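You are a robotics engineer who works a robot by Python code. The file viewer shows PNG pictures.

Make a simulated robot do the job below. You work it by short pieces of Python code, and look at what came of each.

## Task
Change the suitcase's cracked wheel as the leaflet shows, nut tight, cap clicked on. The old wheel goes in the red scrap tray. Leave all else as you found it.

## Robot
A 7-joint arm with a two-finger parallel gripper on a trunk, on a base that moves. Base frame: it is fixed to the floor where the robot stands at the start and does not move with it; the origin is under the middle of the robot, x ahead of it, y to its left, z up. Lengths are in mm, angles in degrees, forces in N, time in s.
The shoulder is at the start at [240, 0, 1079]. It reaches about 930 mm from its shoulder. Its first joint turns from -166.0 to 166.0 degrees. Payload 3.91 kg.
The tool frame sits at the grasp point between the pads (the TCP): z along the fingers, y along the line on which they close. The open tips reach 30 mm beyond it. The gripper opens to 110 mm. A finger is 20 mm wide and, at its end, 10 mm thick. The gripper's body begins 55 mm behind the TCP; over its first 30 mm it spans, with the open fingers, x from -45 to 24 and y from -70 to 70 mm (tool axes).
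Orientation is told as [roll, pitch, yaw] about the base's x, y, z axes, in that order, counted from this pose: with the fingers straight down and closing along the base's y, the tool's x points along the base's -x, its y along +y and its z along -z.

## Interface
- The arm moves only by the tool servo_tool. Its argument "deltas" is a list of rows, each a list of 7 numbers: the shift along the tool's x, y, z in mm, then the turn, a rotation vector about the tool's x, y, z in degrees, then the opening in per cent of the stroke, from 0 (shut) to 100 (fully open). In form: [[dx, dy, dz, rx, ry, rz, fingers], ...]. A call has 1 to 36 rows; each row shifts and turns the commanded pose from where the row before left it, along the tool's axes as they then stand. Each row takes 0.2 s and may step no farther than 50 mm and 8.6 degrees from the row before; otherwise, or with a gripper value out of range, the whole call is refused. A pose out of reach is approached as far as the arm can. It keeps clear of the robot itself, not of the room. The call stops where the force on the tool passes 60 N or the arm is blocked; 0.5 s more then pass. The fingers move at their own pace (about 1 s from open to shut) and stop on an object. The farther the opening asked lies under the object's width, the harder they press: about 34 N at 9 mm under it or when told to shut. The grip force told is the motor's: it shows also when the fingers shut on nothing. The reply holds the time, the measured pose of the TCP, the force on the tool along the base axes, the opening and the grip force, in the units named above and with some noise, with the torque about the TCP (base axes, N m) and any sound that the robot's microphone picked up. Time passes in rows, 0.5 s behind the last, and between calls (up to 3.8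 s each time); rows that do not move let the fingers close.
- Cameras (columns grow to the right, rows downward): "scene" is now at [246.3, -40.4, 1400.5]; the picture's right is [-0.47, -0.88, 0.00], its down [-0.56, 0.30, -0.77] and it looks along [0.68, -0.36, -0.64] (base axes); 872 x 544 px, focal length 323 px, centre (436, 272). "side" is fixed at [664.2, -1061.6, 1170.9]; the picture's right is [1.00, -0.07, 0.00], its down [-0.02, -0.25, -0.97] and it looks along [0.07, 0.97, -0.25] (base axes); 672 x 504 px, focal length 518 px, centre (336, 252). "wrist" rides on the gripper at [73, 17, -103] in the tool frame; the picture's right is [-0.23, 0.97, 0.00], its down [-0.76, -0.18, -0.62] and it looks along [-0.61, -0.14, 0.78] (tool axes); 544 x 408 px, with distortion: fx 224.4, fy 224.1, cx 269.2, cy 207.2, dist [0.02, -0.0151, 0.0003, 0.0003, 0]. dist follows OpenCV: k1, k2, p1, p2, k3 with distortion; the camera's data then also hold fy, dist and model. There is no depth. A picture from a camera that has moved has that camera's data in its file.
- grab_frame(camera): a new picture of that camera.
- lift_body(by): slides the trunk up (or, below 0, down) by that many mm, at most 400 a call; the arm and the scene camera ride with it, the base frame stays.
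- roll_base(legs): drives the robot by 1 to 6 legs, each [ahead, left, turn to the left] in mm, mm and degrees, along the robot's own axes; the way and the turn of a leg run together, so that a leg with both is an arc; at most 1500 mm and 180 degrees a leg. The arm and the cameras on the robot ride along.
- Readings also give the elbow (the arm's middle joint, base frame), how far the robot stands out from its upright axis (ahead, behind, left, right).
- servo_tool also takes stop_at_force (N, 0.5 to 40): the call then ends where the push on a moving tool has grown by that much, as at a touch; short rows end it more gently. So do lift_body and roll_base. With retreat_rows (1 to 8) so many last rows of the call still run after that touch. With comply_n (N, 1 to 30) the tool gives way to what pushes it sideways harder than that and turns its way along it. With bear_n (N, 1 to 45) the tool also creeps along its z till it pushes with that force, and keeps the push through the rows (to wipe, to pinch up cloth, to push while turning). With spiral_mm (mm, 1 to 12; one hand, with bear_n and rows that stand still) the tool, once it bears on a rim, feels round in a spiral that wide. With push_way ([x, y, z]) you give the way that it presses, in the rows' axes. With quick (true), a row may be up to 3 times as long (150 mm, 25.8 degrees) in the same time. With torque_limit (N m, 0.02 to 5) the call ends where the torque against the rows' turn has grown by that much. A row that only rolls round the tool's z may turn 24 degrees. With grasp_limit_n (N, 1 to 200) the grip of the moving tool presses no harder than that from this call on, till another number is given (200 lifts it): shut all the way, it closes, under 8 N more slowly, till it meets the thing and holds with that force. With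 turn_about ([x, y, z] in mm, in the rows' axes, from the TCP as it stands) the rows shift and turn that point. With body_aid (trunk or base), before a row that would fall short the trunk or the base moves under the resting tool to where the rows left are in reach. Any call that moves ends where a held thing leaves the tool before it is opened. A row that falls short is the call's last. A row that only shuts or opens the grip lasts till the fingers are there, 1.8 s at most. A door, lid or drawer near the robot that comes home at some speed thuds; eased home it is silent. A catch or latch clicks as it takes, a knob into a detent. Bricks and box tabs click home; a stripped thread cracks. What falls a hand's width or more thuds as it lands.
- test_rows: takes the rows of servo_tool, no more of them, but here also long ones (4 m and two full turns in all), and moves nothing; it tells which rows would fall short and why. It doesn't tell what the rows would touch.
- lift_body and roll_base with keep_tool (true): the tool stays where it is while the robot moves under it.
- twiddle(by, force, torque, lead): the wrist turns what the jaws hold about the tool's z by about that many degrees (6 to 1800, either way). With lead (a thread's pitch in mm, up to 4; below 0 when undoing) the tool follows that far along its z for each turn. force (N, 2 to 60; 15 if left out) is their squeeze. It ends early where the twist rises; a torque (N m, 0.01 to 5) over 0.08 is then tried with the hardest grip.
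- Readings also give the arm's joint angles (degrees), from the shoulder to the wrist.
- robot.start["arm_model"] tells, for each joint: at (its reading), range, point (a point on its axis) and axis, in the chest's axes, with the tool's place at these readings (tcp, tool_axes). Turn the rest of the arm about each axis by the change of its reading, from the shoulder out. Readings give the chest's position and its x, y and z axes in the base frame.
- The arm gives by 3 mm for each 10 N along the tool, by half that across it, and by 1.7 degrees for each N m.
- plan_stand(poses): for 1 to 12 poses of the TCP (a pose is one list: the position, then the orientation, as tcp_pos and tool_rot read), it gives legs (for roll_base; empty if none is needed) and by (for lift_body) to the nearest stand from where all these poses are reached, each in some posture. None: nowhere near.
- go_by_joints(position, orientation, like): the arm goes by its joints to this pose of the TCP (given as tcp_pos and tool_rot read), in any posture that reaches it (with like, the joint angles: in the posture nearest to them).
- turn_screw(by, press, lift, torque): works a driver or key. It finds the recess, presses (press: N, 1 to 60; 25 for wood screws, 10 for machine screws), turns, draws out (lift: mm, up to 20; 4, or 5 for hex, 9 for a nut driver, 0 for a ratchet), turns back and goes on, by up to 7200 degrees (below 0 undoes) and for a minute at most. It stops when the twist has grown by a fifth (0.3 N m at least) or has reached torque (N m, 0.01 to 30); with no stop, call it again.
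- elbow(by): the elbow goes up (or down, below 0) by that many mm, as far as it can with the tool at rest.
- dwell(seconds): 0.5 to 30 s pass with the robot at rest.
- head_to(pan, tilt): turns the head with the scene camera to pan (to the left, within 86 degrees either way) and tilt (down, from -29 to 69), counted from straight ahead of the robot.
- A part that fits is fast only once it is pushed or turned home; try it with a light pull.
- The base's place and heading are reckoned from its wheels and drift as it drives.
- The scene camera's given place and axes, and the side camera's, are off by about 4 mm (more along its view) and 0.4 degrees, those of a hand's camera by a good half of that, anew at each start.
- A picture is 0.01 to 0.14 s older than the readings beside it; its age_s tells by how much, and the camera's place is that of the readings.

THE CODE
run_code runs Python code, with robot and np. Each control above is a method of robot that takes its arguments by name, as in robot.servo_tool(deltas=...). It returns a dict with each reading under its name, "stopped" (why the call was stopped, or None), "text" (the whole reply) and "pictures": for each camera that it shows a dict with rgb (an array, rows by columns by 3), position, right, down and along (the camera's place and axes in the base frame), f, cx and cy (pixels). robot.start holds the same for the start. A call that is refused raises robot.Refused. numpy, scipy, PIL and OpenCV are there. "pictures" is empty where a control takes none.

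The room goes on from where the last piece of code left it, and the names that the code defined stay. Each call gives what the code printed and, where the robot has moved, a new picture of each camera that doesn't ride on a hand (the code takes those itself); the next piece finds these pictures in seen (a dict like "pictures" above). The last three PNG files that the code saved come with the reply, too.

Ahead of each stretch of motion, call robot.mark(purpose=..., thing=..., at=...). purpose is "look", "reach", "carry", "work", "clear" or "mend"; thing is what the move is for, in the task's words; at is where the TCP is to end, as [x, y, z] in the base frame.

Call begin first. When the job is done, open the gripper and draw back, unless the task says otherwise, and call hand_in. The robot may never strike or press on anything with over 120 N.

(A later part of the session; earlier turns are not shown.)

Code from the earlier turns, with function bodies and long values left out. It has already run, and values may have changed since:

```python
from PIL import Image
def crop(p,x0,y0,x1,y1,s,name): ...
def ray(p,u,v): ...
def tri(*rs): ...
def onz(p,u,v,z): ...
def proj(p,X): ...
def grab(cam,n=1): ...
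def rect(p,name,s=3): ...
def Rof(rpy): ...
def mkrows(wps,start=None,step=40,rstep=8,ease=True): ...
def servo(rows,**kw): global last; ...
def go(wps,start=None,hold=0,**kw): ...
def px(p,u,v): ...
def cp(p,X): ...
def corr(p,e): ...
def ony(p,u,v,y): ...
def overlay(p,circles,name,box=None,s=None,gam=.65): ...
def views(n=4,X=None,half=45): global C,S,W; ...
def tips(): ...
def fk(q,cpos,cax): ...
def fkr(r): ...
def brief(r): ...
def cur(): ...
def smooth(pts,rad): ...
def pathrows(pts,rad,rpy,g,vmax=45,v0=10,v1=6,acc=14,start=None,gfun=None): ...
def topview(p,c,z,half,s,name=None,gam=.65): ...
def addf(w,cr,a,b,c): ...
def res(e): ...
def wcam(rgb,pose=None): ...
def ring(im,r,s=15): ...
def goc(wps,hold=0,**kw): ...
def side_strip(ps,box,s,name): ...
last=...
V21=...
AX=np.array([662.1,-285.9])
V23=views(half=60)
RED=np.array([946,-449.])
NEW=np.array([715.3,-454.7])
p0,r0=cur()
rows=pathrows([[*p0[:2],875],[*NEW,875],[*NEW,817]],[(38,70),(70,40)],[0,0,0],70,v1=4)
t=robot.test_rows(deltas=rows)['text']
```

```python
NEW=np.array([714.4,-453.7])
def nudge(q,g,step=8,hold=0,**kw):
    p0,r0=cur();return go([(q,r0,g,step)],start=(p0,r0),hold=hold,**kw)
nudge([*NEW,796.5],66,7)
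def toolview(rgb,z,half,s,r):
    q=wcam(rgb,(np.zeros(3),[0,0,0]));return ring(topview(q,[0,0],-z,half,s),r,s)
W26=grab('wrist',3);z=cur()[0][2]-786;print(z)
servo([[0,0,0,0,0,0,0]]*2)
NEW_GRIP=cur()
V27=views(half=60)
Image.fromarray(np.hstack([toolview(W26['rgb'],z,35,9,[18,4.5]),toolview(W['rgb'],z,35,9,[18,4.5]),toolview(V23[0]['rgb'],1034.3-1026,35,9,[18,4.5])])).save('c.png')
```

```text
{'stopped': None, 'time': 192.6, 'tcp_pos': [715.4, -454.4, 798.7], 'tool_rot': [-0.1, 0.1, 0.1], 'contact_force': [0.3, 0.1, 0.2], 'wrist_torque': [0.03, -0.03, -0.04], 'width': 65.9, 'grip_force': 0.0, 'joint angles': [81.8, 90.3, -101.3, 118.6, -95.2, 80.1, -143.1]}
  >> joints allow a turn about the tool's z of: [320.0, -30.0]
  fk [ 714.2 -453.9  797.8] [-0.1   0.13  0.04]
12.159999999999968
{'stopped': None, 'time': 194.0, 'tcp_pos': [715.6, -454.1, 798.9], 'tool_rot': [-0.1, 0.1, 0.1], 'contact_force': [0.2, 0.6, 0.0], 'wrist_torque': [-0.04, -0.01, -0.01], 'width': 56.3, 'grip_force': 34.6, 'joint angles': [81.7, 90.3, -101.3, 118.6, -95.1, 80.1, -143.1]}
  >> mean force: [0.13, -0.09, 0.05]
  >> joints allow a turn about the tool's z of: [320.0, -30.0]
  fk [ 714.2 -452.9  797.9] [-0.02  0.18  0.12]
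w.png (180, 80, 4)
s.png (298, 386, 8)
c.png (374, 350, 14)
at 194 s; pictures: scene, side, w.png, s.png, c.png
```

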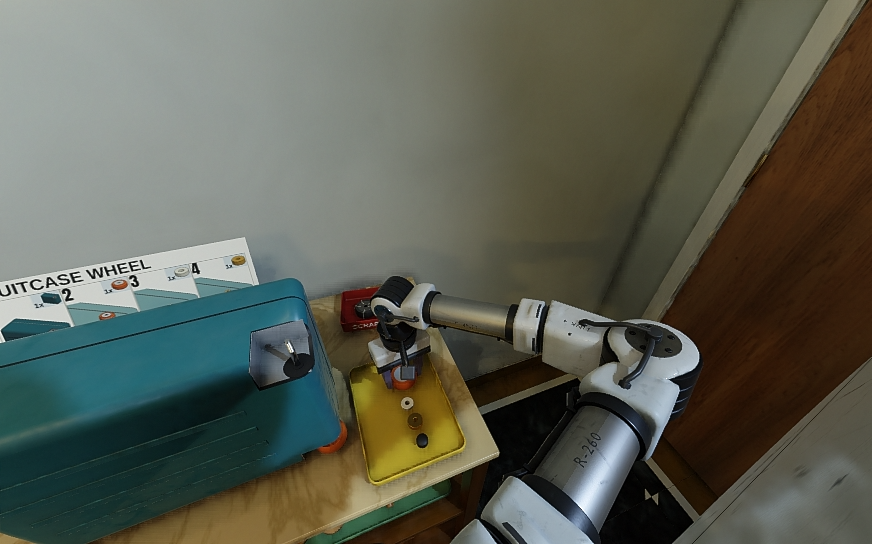

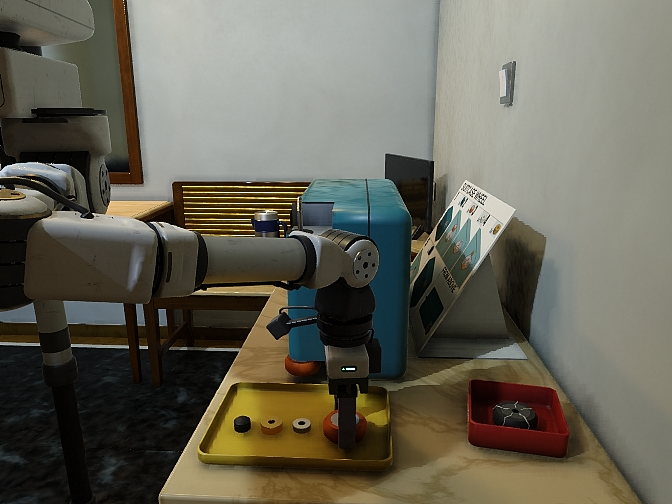

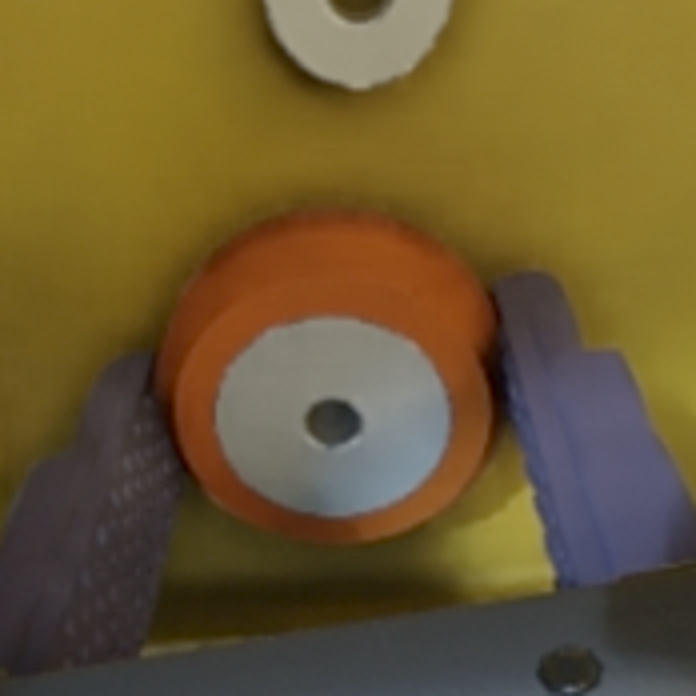

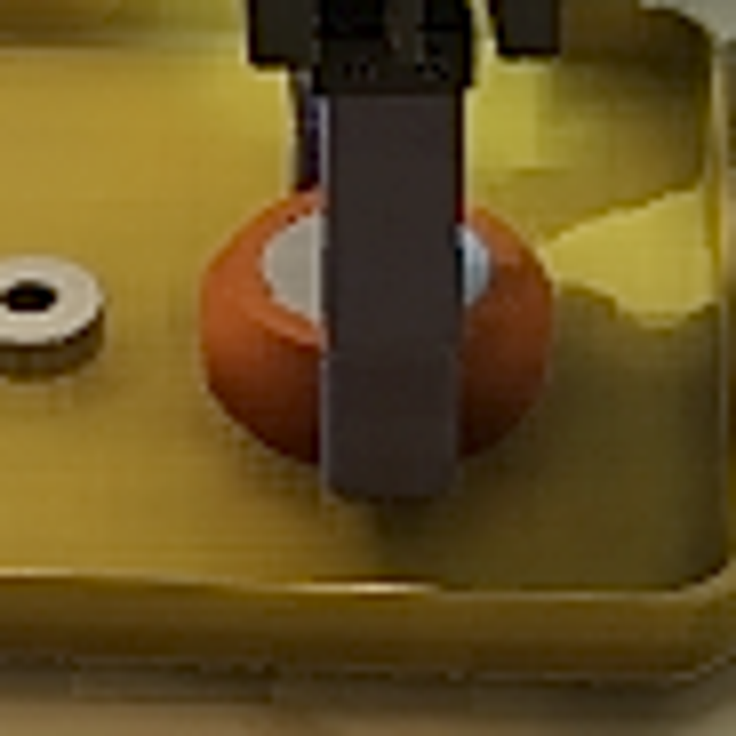

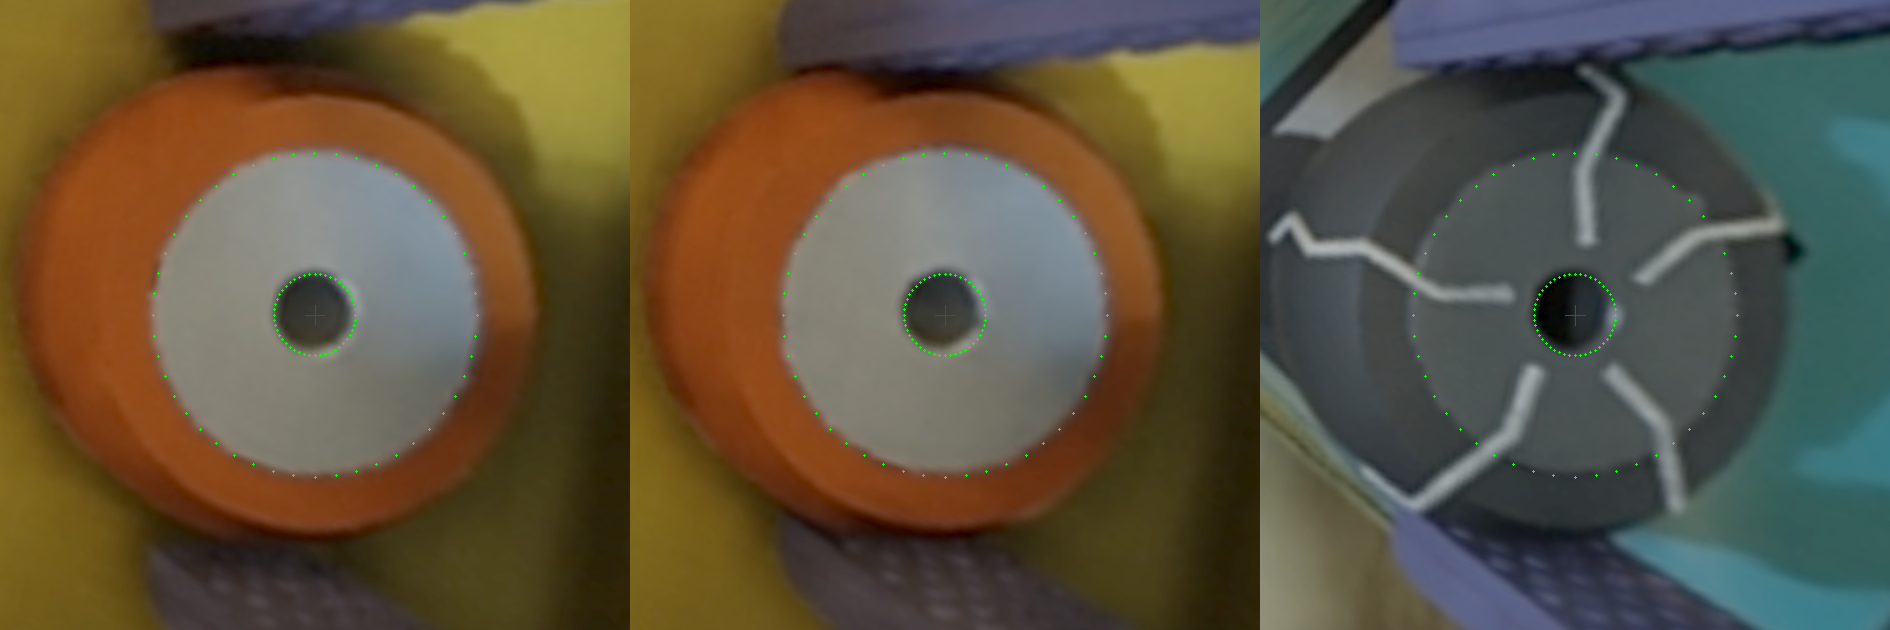

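```python
robot.mark(purpose='carry',thing='new wheel',at=[*AX,1038])
p0,r0=cur()
T=AX+[0,-0.8]
rows=pathrows([[*p0[:2],900],[690,-430,1125],[*T,1125],[*T,1098]],[50,(90,70),(45,20)],[0,0,38],0,v1=3,acc=12)
t=robot.test_rows(deltas=rows)['text'];print(len(rows),t)
if t.startswith('every'):
    servo(rows); V28=views(half=50); print(cur())
    P,r=cur();R=Rof(r)
    overlay(S,[(*(P+R@[0,0,12])[:3],18),(*(P+R@[0,0,24])[:3],28.5),(*AX,1055,3),(*AX,1030,4)],'s.png')
    overlay(C,[(*(P+R@[0,0,12])[:3],18),(*(P+R@[0,0,12])[:3],4.5),(*AX,1055,3),(*AX,1030,4),(*AX,1002,20)],'c.png')
    Image.fromarray(np.hstack([toolview(W['rgb'],12.2,35,9,[18,4.5]),ring(topview(wcam(W['rgb']),AX,1002,35,9),[4,8,20],9),ring(topview(wcam(V23[0]['rgb'],(np.array([662.2,-288,1097.2]),[.47,0,38])),AX,1002,35,9),[4,8,20],9)])).save('w.png')
```

```text
15 every row is in reach
{'stopped': None, 'time': 197.3, 'tcp_pos': [662.0, -287.6, 1098.4], 'tool_rot': [0.1, -0.2, 37.8], 'contact_force': [0.4, 0.0, -0.9], 'wrist_torque': [0.01, 0.01, -0.04], 'width': 56.3, 'grip_force': 33.6, 'joint angles': [68.7, 110.2, -61.3, 123.2, -56.9, 100.6, -155.2]}
  >> joints allow a turn about the tool's z of: [30.0, -20.0]
  fk [ 662.6 -288.4 1098.8] [ 0.13 -0.19 37.86]
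w.png (192, 99, 5)
s.png (265, 156, 11)
c.png (247, 297, 10)
(array([ 662.36, -288.08, 1098.64]), array([ 0.115, -0.195, 37.83 ]))
s.png (268, 161, 14)
c.png (254, 301, 10)
at 197 s; pictures: scene, side, s.png, c.png, w.png
```

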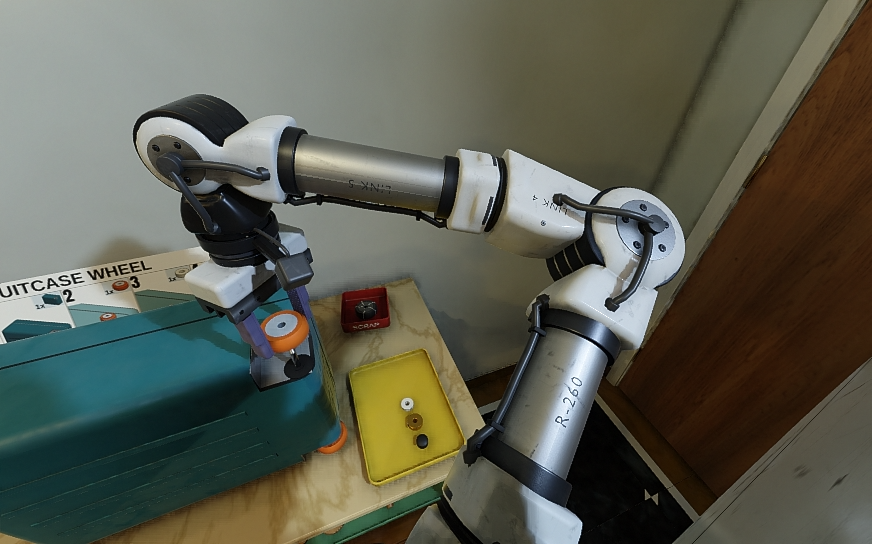

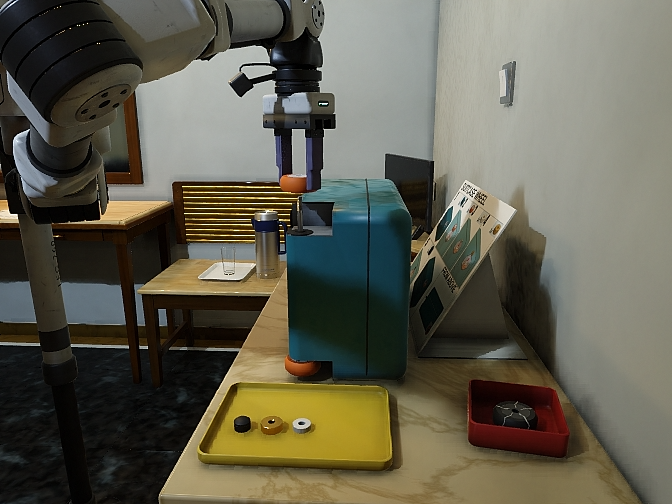

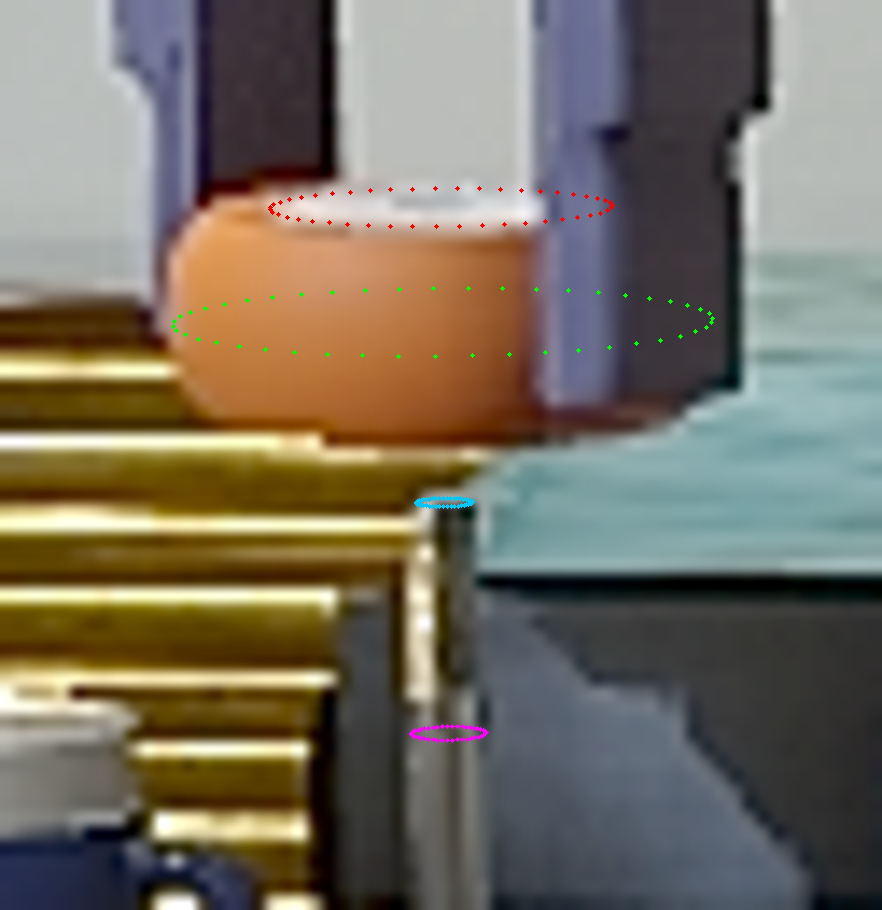

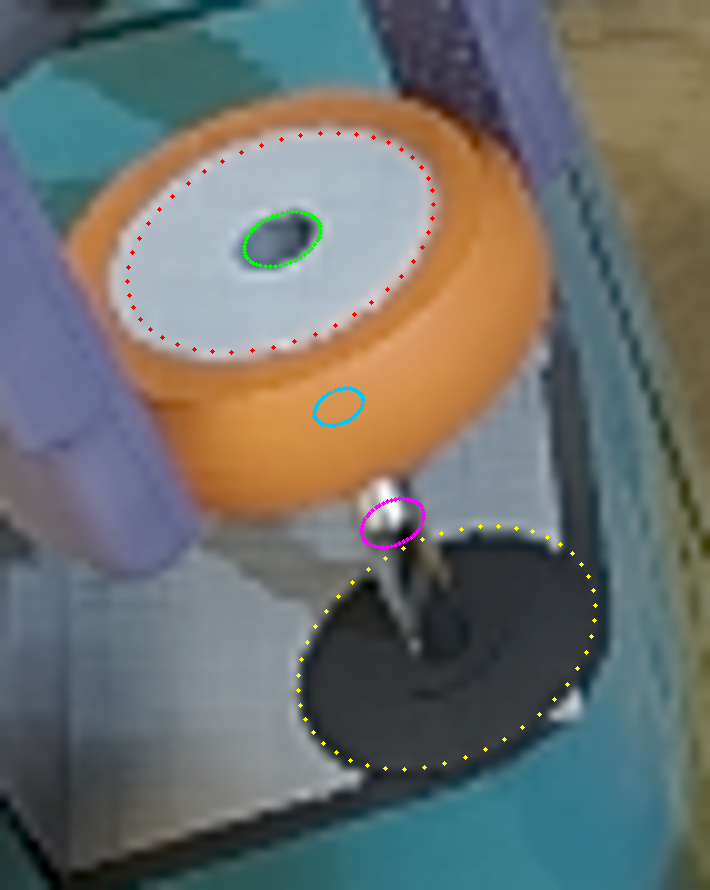

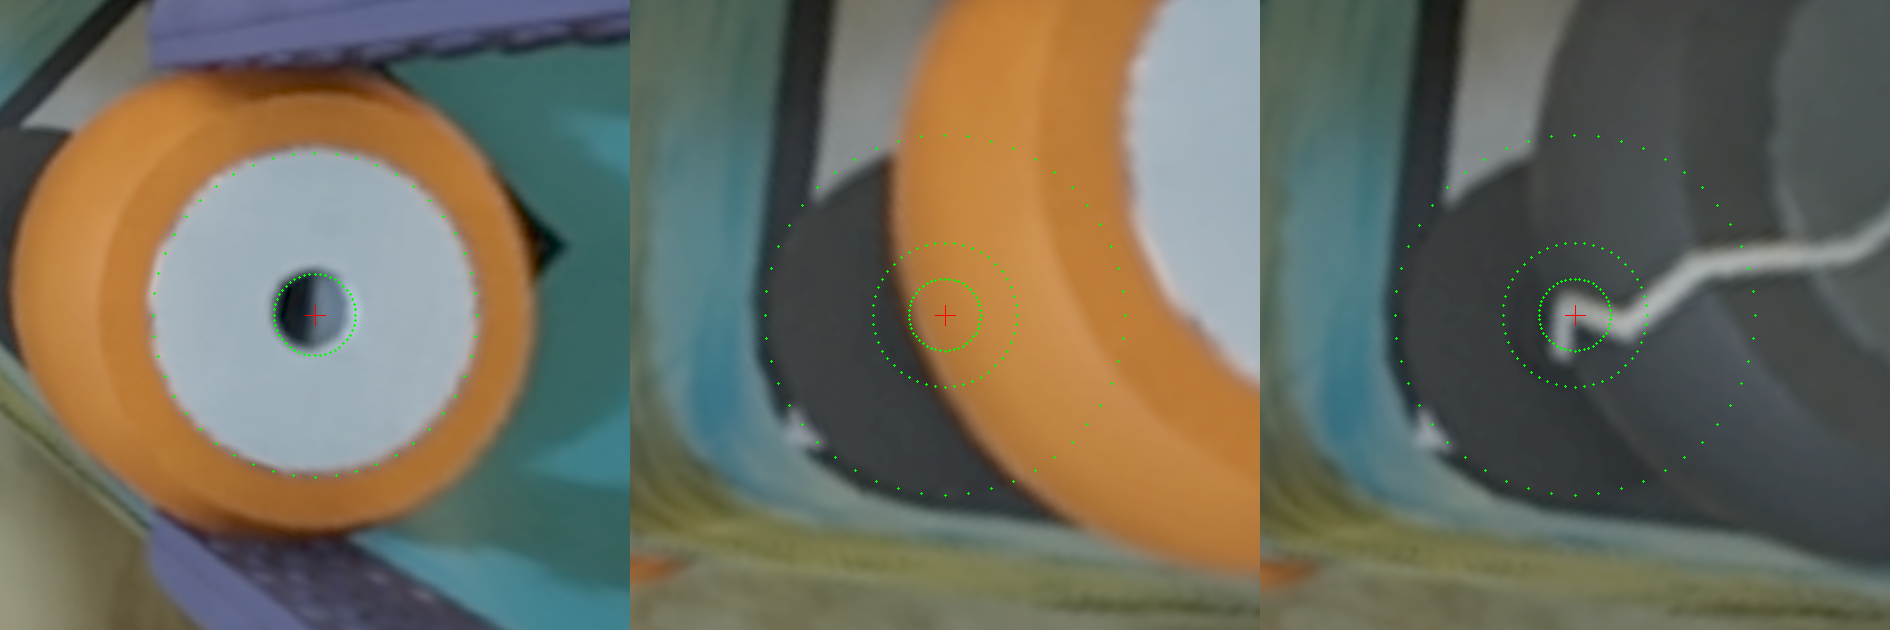

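```python
def rel(steps,g,**kw):
    R=Rof(cur()[1]);return servo([[*map(float,R.T@np.array(d,float)),0,0,0,g/1.1] for d in steps],**kw)
rel([[0.3,1.6,-3],[0,0,-2],[0,0,-2],[0,0,-2],[0,0,-2],[0,0,-3],[0,0,-4]],0,stop_at_force=5)
V29=views(half=50)
```

```text
{'stopped': "stopped in row 7: the force on the tool changed by as much as was asked; the commanded pose now lies on the row's line, as far along as the tool got", 'time': 199.5, 'tcp_pos': [661.5, -287.2, 1080.0], 'tool_rot': [0.1, -0.2, 37.8], 'contact_force': [-0.6, -0.1, -0.2], 'wrist_torque': [-0.04, -0.02, 0.0], 'width': 56.3, 'grip_force': 34.0, 'joint angles': [68.7, 109.0, -63.0, 125.0, -58.7, 99.3, -154.5]}
  >> joints allow a turn about the tool's z of: [40.0, -20.0]
  >> stopped in row 7: the force on the tool changed by as much as was asked; the commanded pose now lies on the row's line, as far along as the tool got
  fk [ 662.6 -287.8 1081.7] [ 0.04 -0.18 37.77]
w.png (189, 92, 5)
s.png (265, 169, 11)
c.png (252, 307, 10)
at 199 s; pictures: scene, side, w.png, s.png, c.png
```

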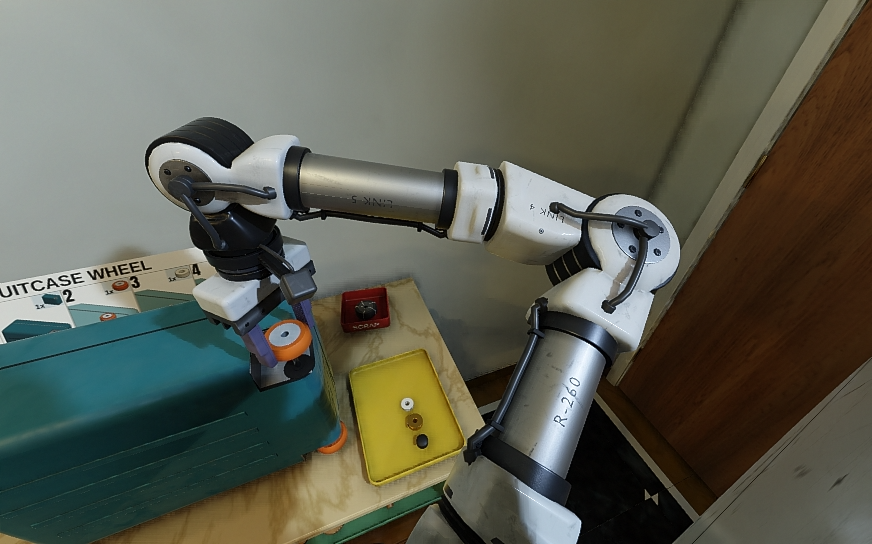

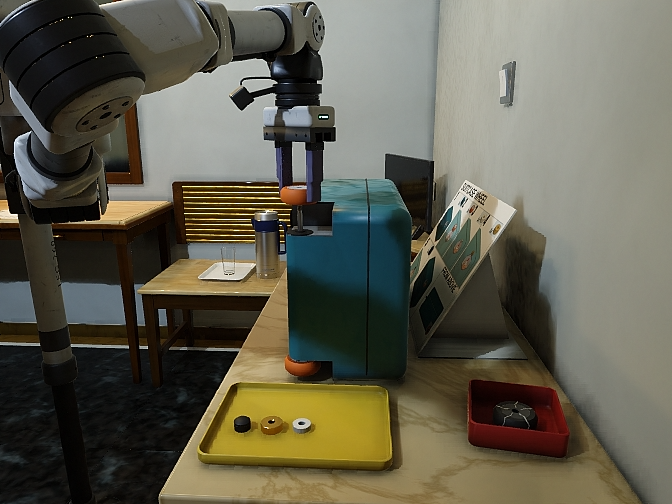

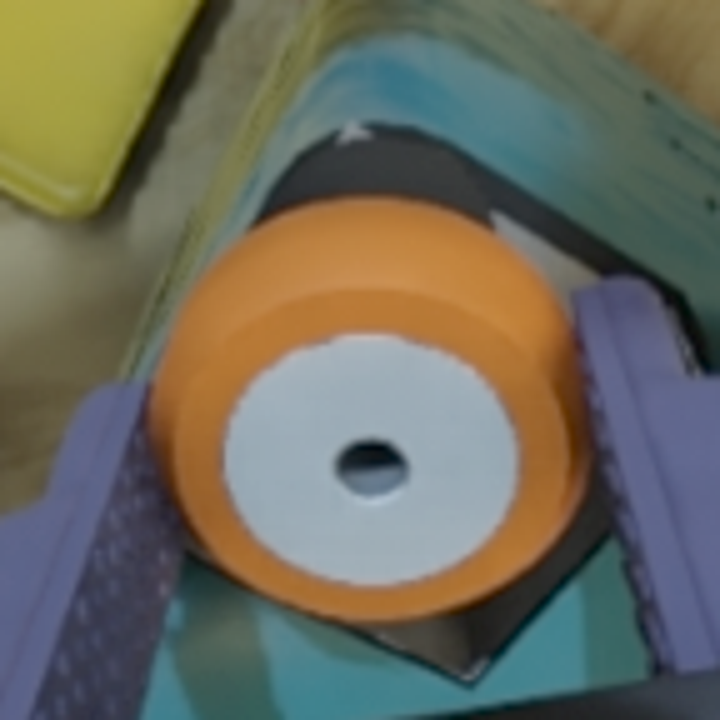

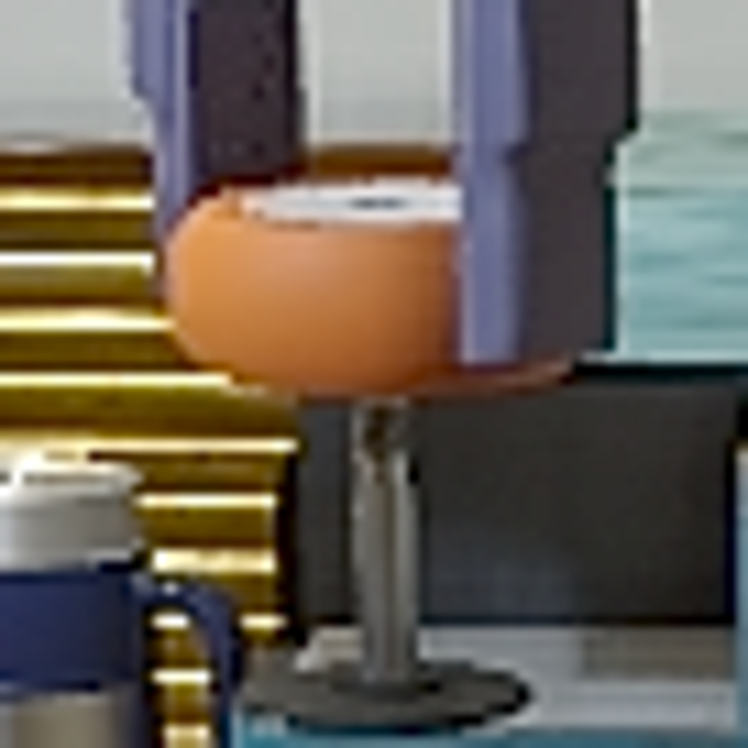

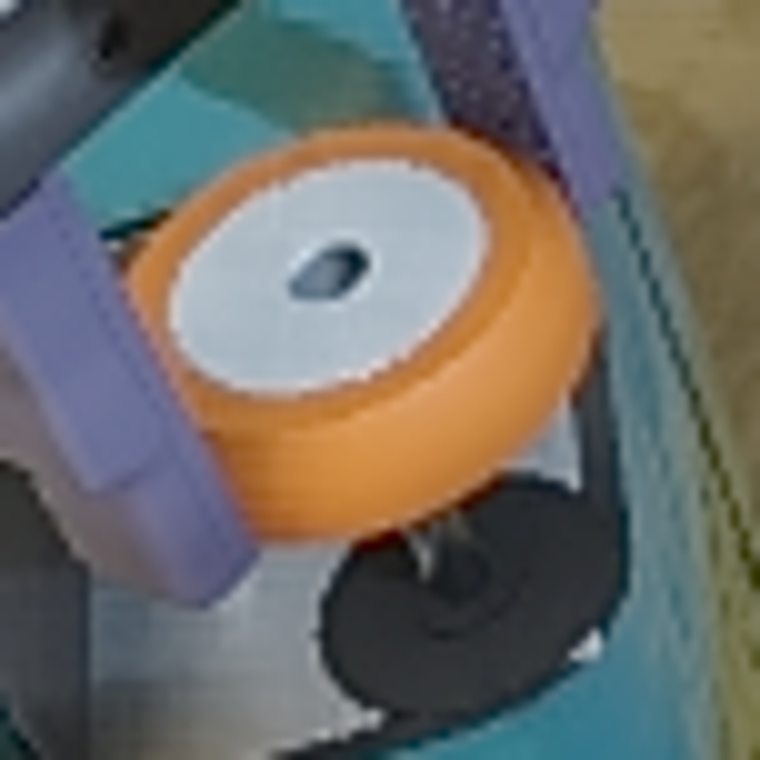

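```python
Image.fromarray(np.hstack([toolview(V28[0]['rgb'],12.2,35,9,[18,4.5]),toolview(W['rgb'],12.2,35,9,[18,4.5]),ring(topview(wcam(W['rgb']),AX,1002,35,9),[4,8,20],9)])).save('w.png')
side_strip([V28[1],V29[1]],(274,165,330,245),12,'s.png')
print(cur())
```

```text
(array([ 662.16, -287.56, 1081.02]), array([ 0.07 , -0.19 , 37.785]))
at 199 s; pictures: w.png, s.png
```

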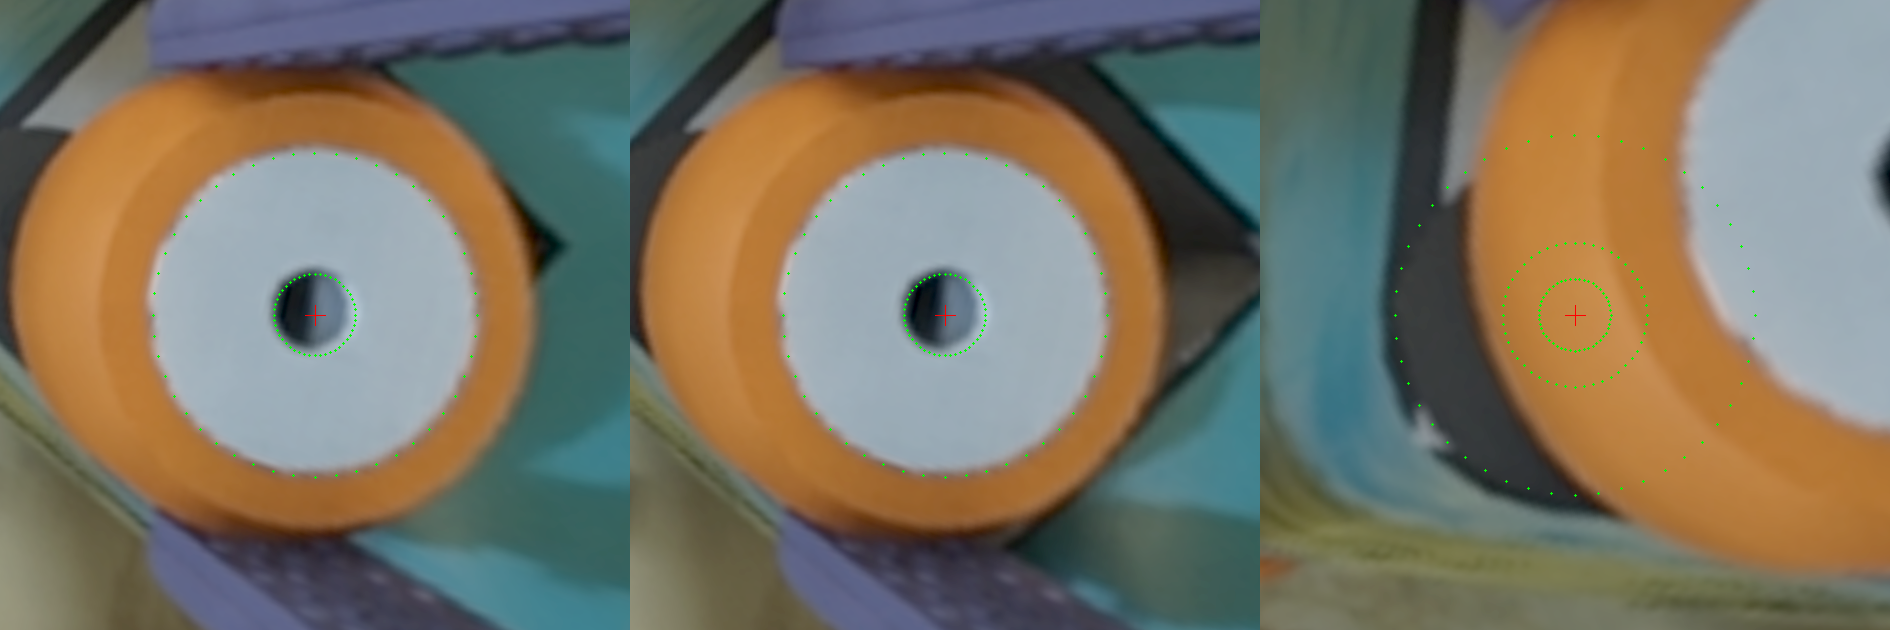

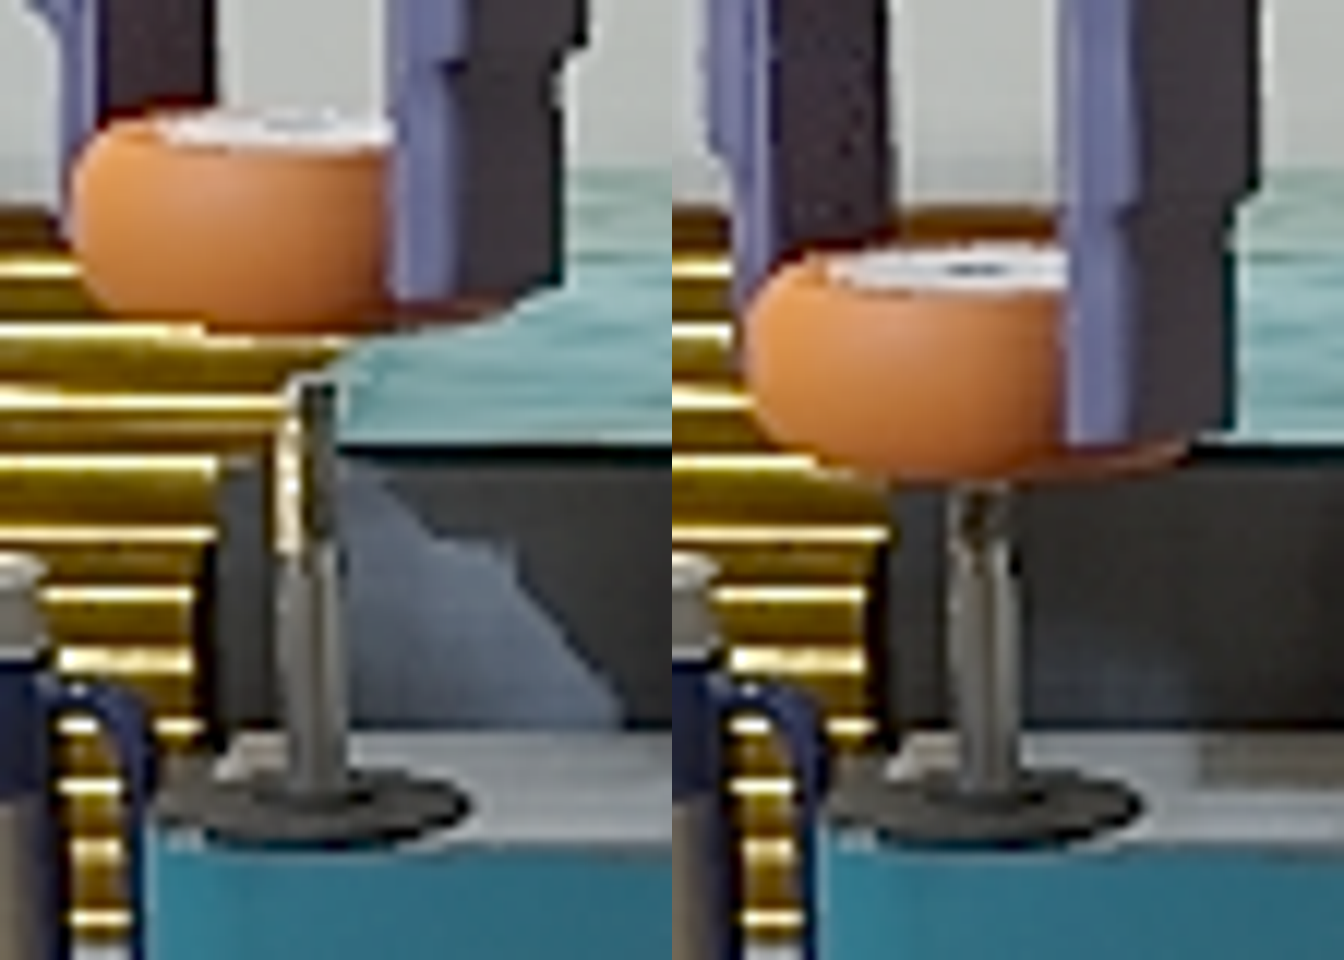

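```python
rel([[0,0.2,-3],[0,0.2,-4]]+[[0,0,-5]]*6+[[0,0,-3],[0,0,-2],[0,0,-2],[0,0,-2],[0,0,-2]],0,stop_at_force=8,comply_n=2)
V30=views(half=50)
```

```text
{'stopped': "stopped in row 6: the force on the tool changed by as much as was asked; the commanded pose now lies on the row's line, as far along as the tool got", 'time': 201.0, 'tcp_pos': [661.6, -286.0, 1068.9], 'tool_rot': [0.0, -0.2, 37.8], 'contact_force': [-0.1, 0.3, 1.2], 'wrist_torque': [0.0, 0.02, 0.02], 'width': 56.3, 'grip_force': 34.3, 'joint angles': [68.7, 107.9, -64.3, 126.2, -60.2, 98.5, -154.0]}
  >> joints allow a turn about the tool's z of: [50.0, -20.0]
  >> stopped in row 6: the force on the tool changed by as much as was asked; the commanded pose now lies on the row's line, as far along as the tool got
  fk [ 662.8 -288.1 1069.1] [ 0.05 -0.21 37.64]
w.png (192, 97, 5)
s.png (265, 176, 11)
c.png (254, 314, 10)
at 201 s; pictures: scene, side, w.png, s.png, c.png
```

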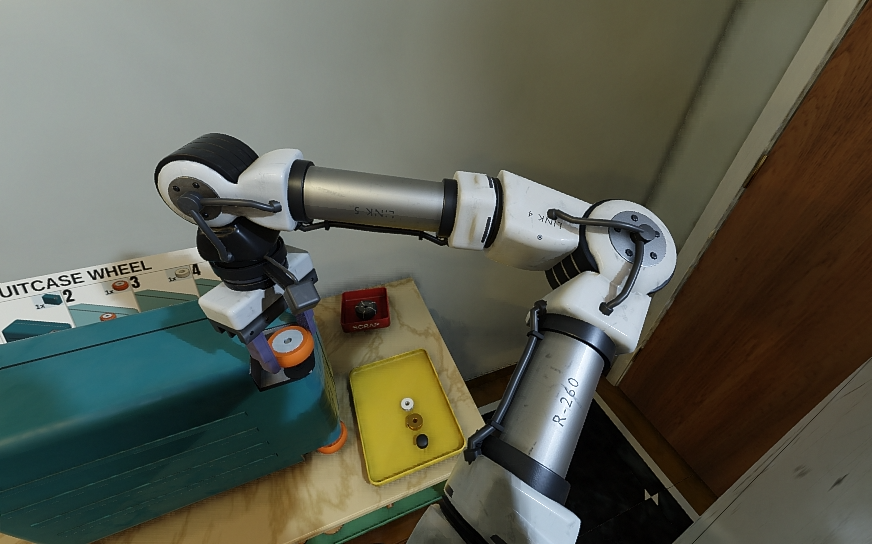

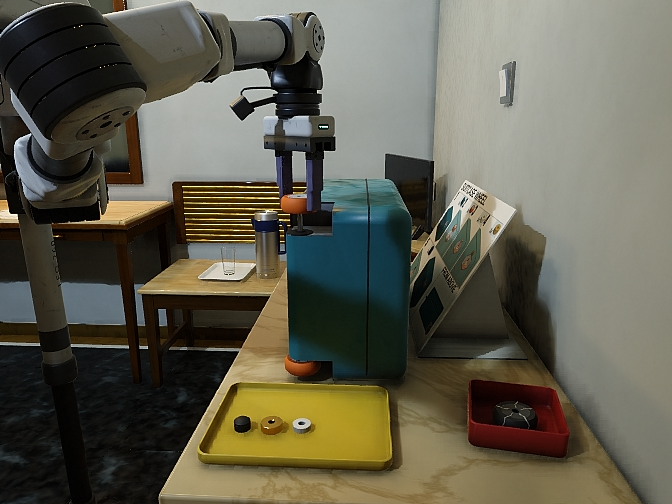

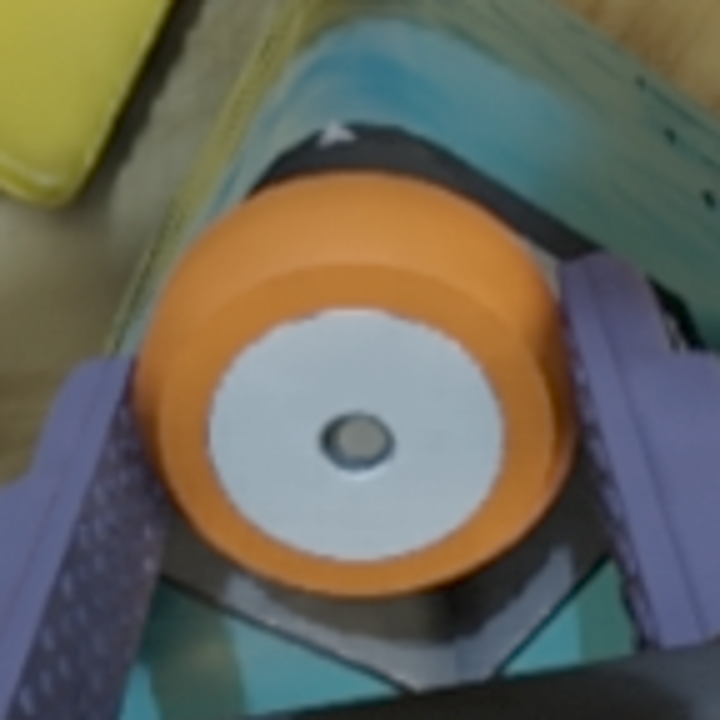

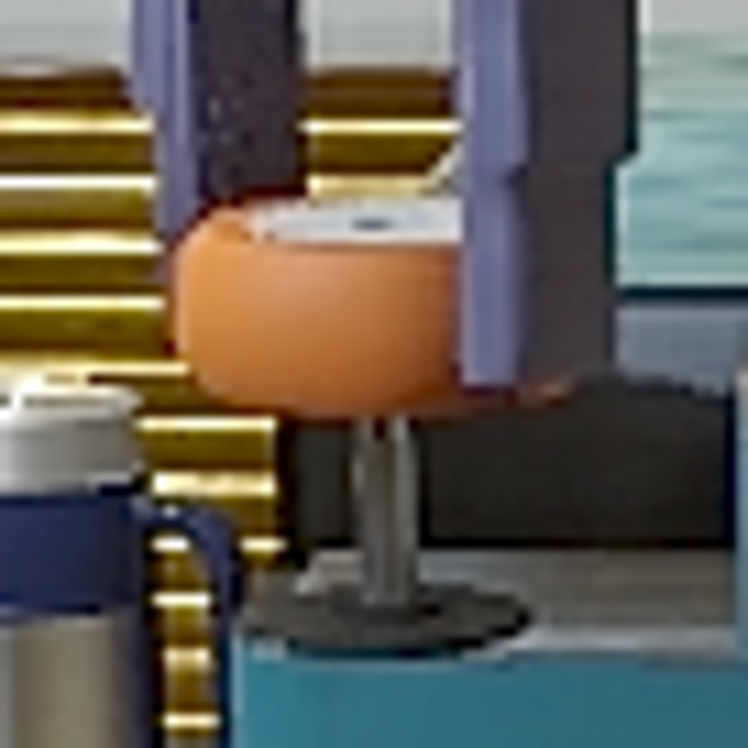

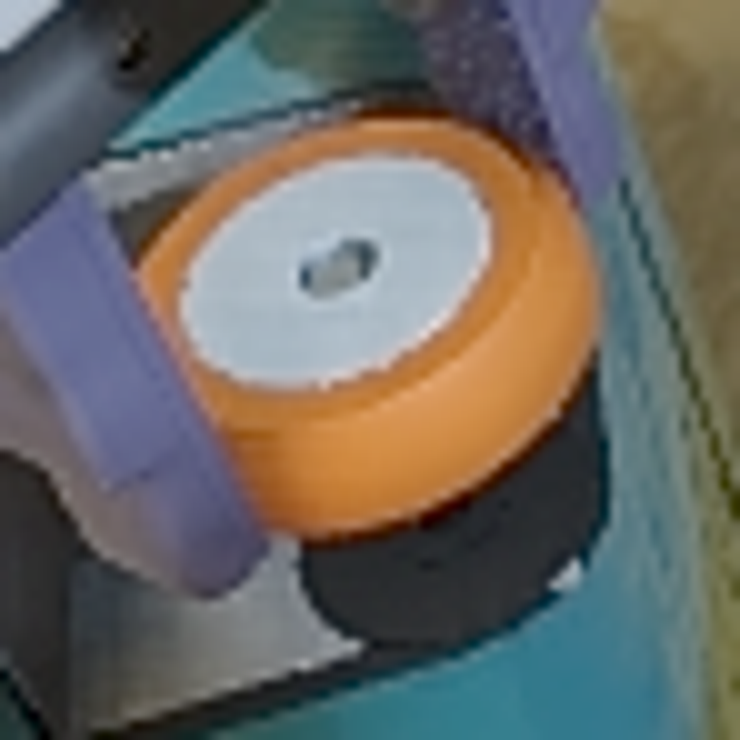

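```python
Wz=grab('wrist',10)
Image.fromarray(np.hstack([toolview(Wz['rgb'],12.2,8,40,[4.3,3]),toolview(Wz['rgb'],14,8,40,[4.3,3]),ring(topview(wcam(Wz['rgb']),AX,1002,32,10),[4,8,20],10)])).save('w.png')
side_strip([V29[1],V30[1],V21[1]],(274,175,330,245),9,'s.png')
print(cur())
```

```text
(array([ 662.32, -287.26, 1069.02]), array([ 2.500e-02, -2.050e-01,  3.772e+01]))
at 201 s; pictures: w.png, s.png
```

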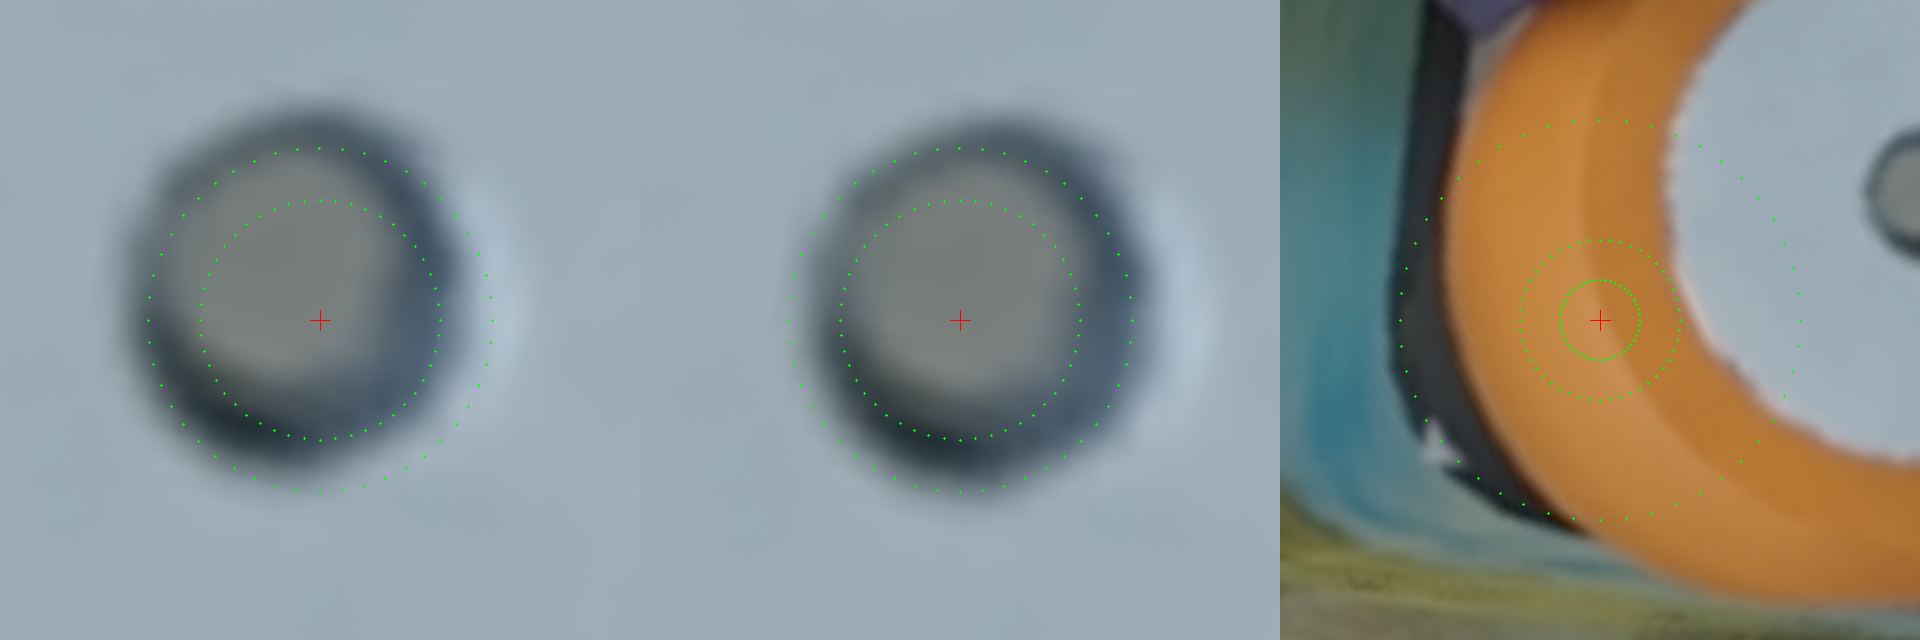

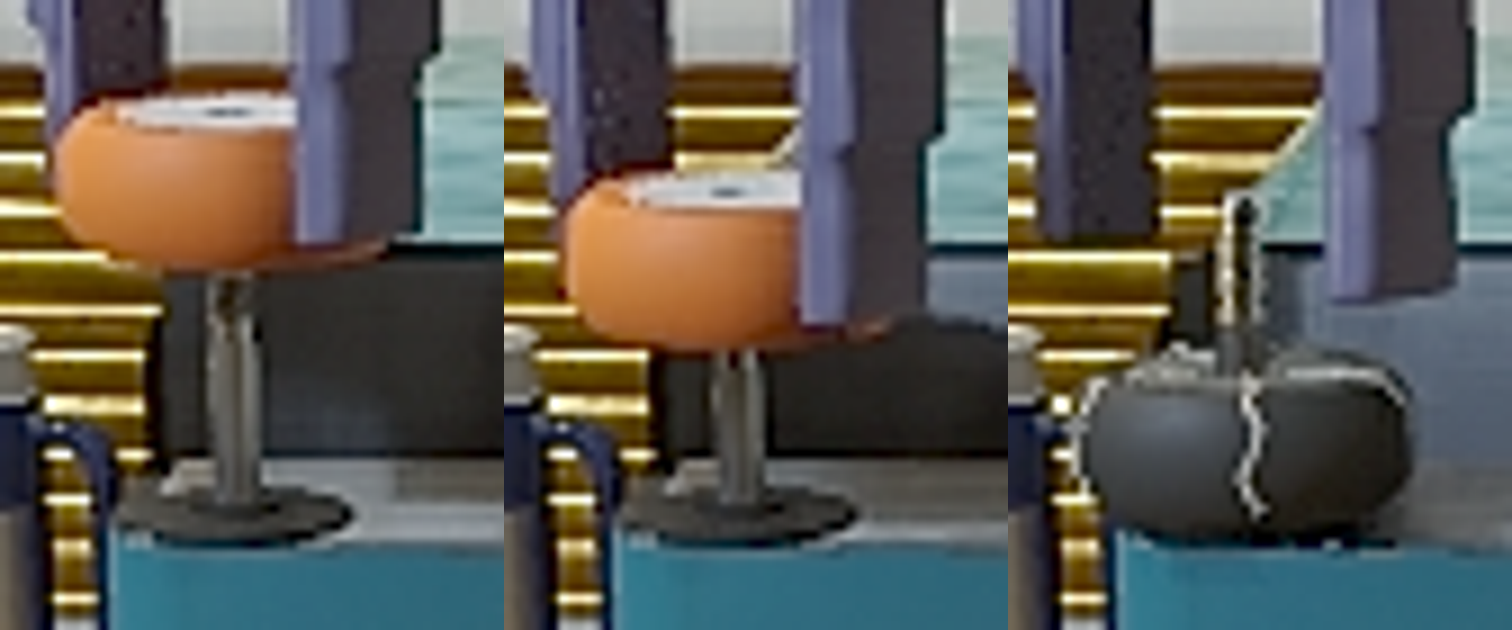

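```python
rel([[0.1,0.9,0.2],[0,0,-1],[0,0,-2],[0,0,-3]]+[[0,0,-5]]*4+[[0,0,-3],[0,0,-2],[0,0,-2],[0,0,-2],[0,0,-2]],0,stop_at_force=9)
V31=views(half=50)
```

```text
{'stopped': "stopped in row 5: the force on the tool changed by as much as was asked; the commanded pose now lies on the row's line, as far along as the tool got", 'time': 202.5, 'tcp_pos': [661.6, -285.5, 1068.9], 'tool_rot': [0.0, -0.2, 37.8], 'contact_force': [0.9, 0.2, 0.4], 'wrist_torque': [-0.02, 0.02, 0.0], 'width': 56.3, 'grip_force': 33.8, 'joint angles': [68.5, 107.9, -64.2, 126.2, -60.2, 98.5, -153.9]}
  >> joints allow a turn about the tool's z of: [50.0, -20.0]
  >> stopped in row 5: the force on the tool changed by as much as was asked; the commanded pose now lies on the row's line, as far along as the tool got
  fk [ 662.9 -286.7 1069.5] [ 3.000e-02 -2.900e-01  3.778e+01]
w.png (192, 96, 5)
s.png (265, 176, 11)
c.png (254, 314, 10)
at 202 s; pictures: scene, side, w.png, s.png, c.png
```

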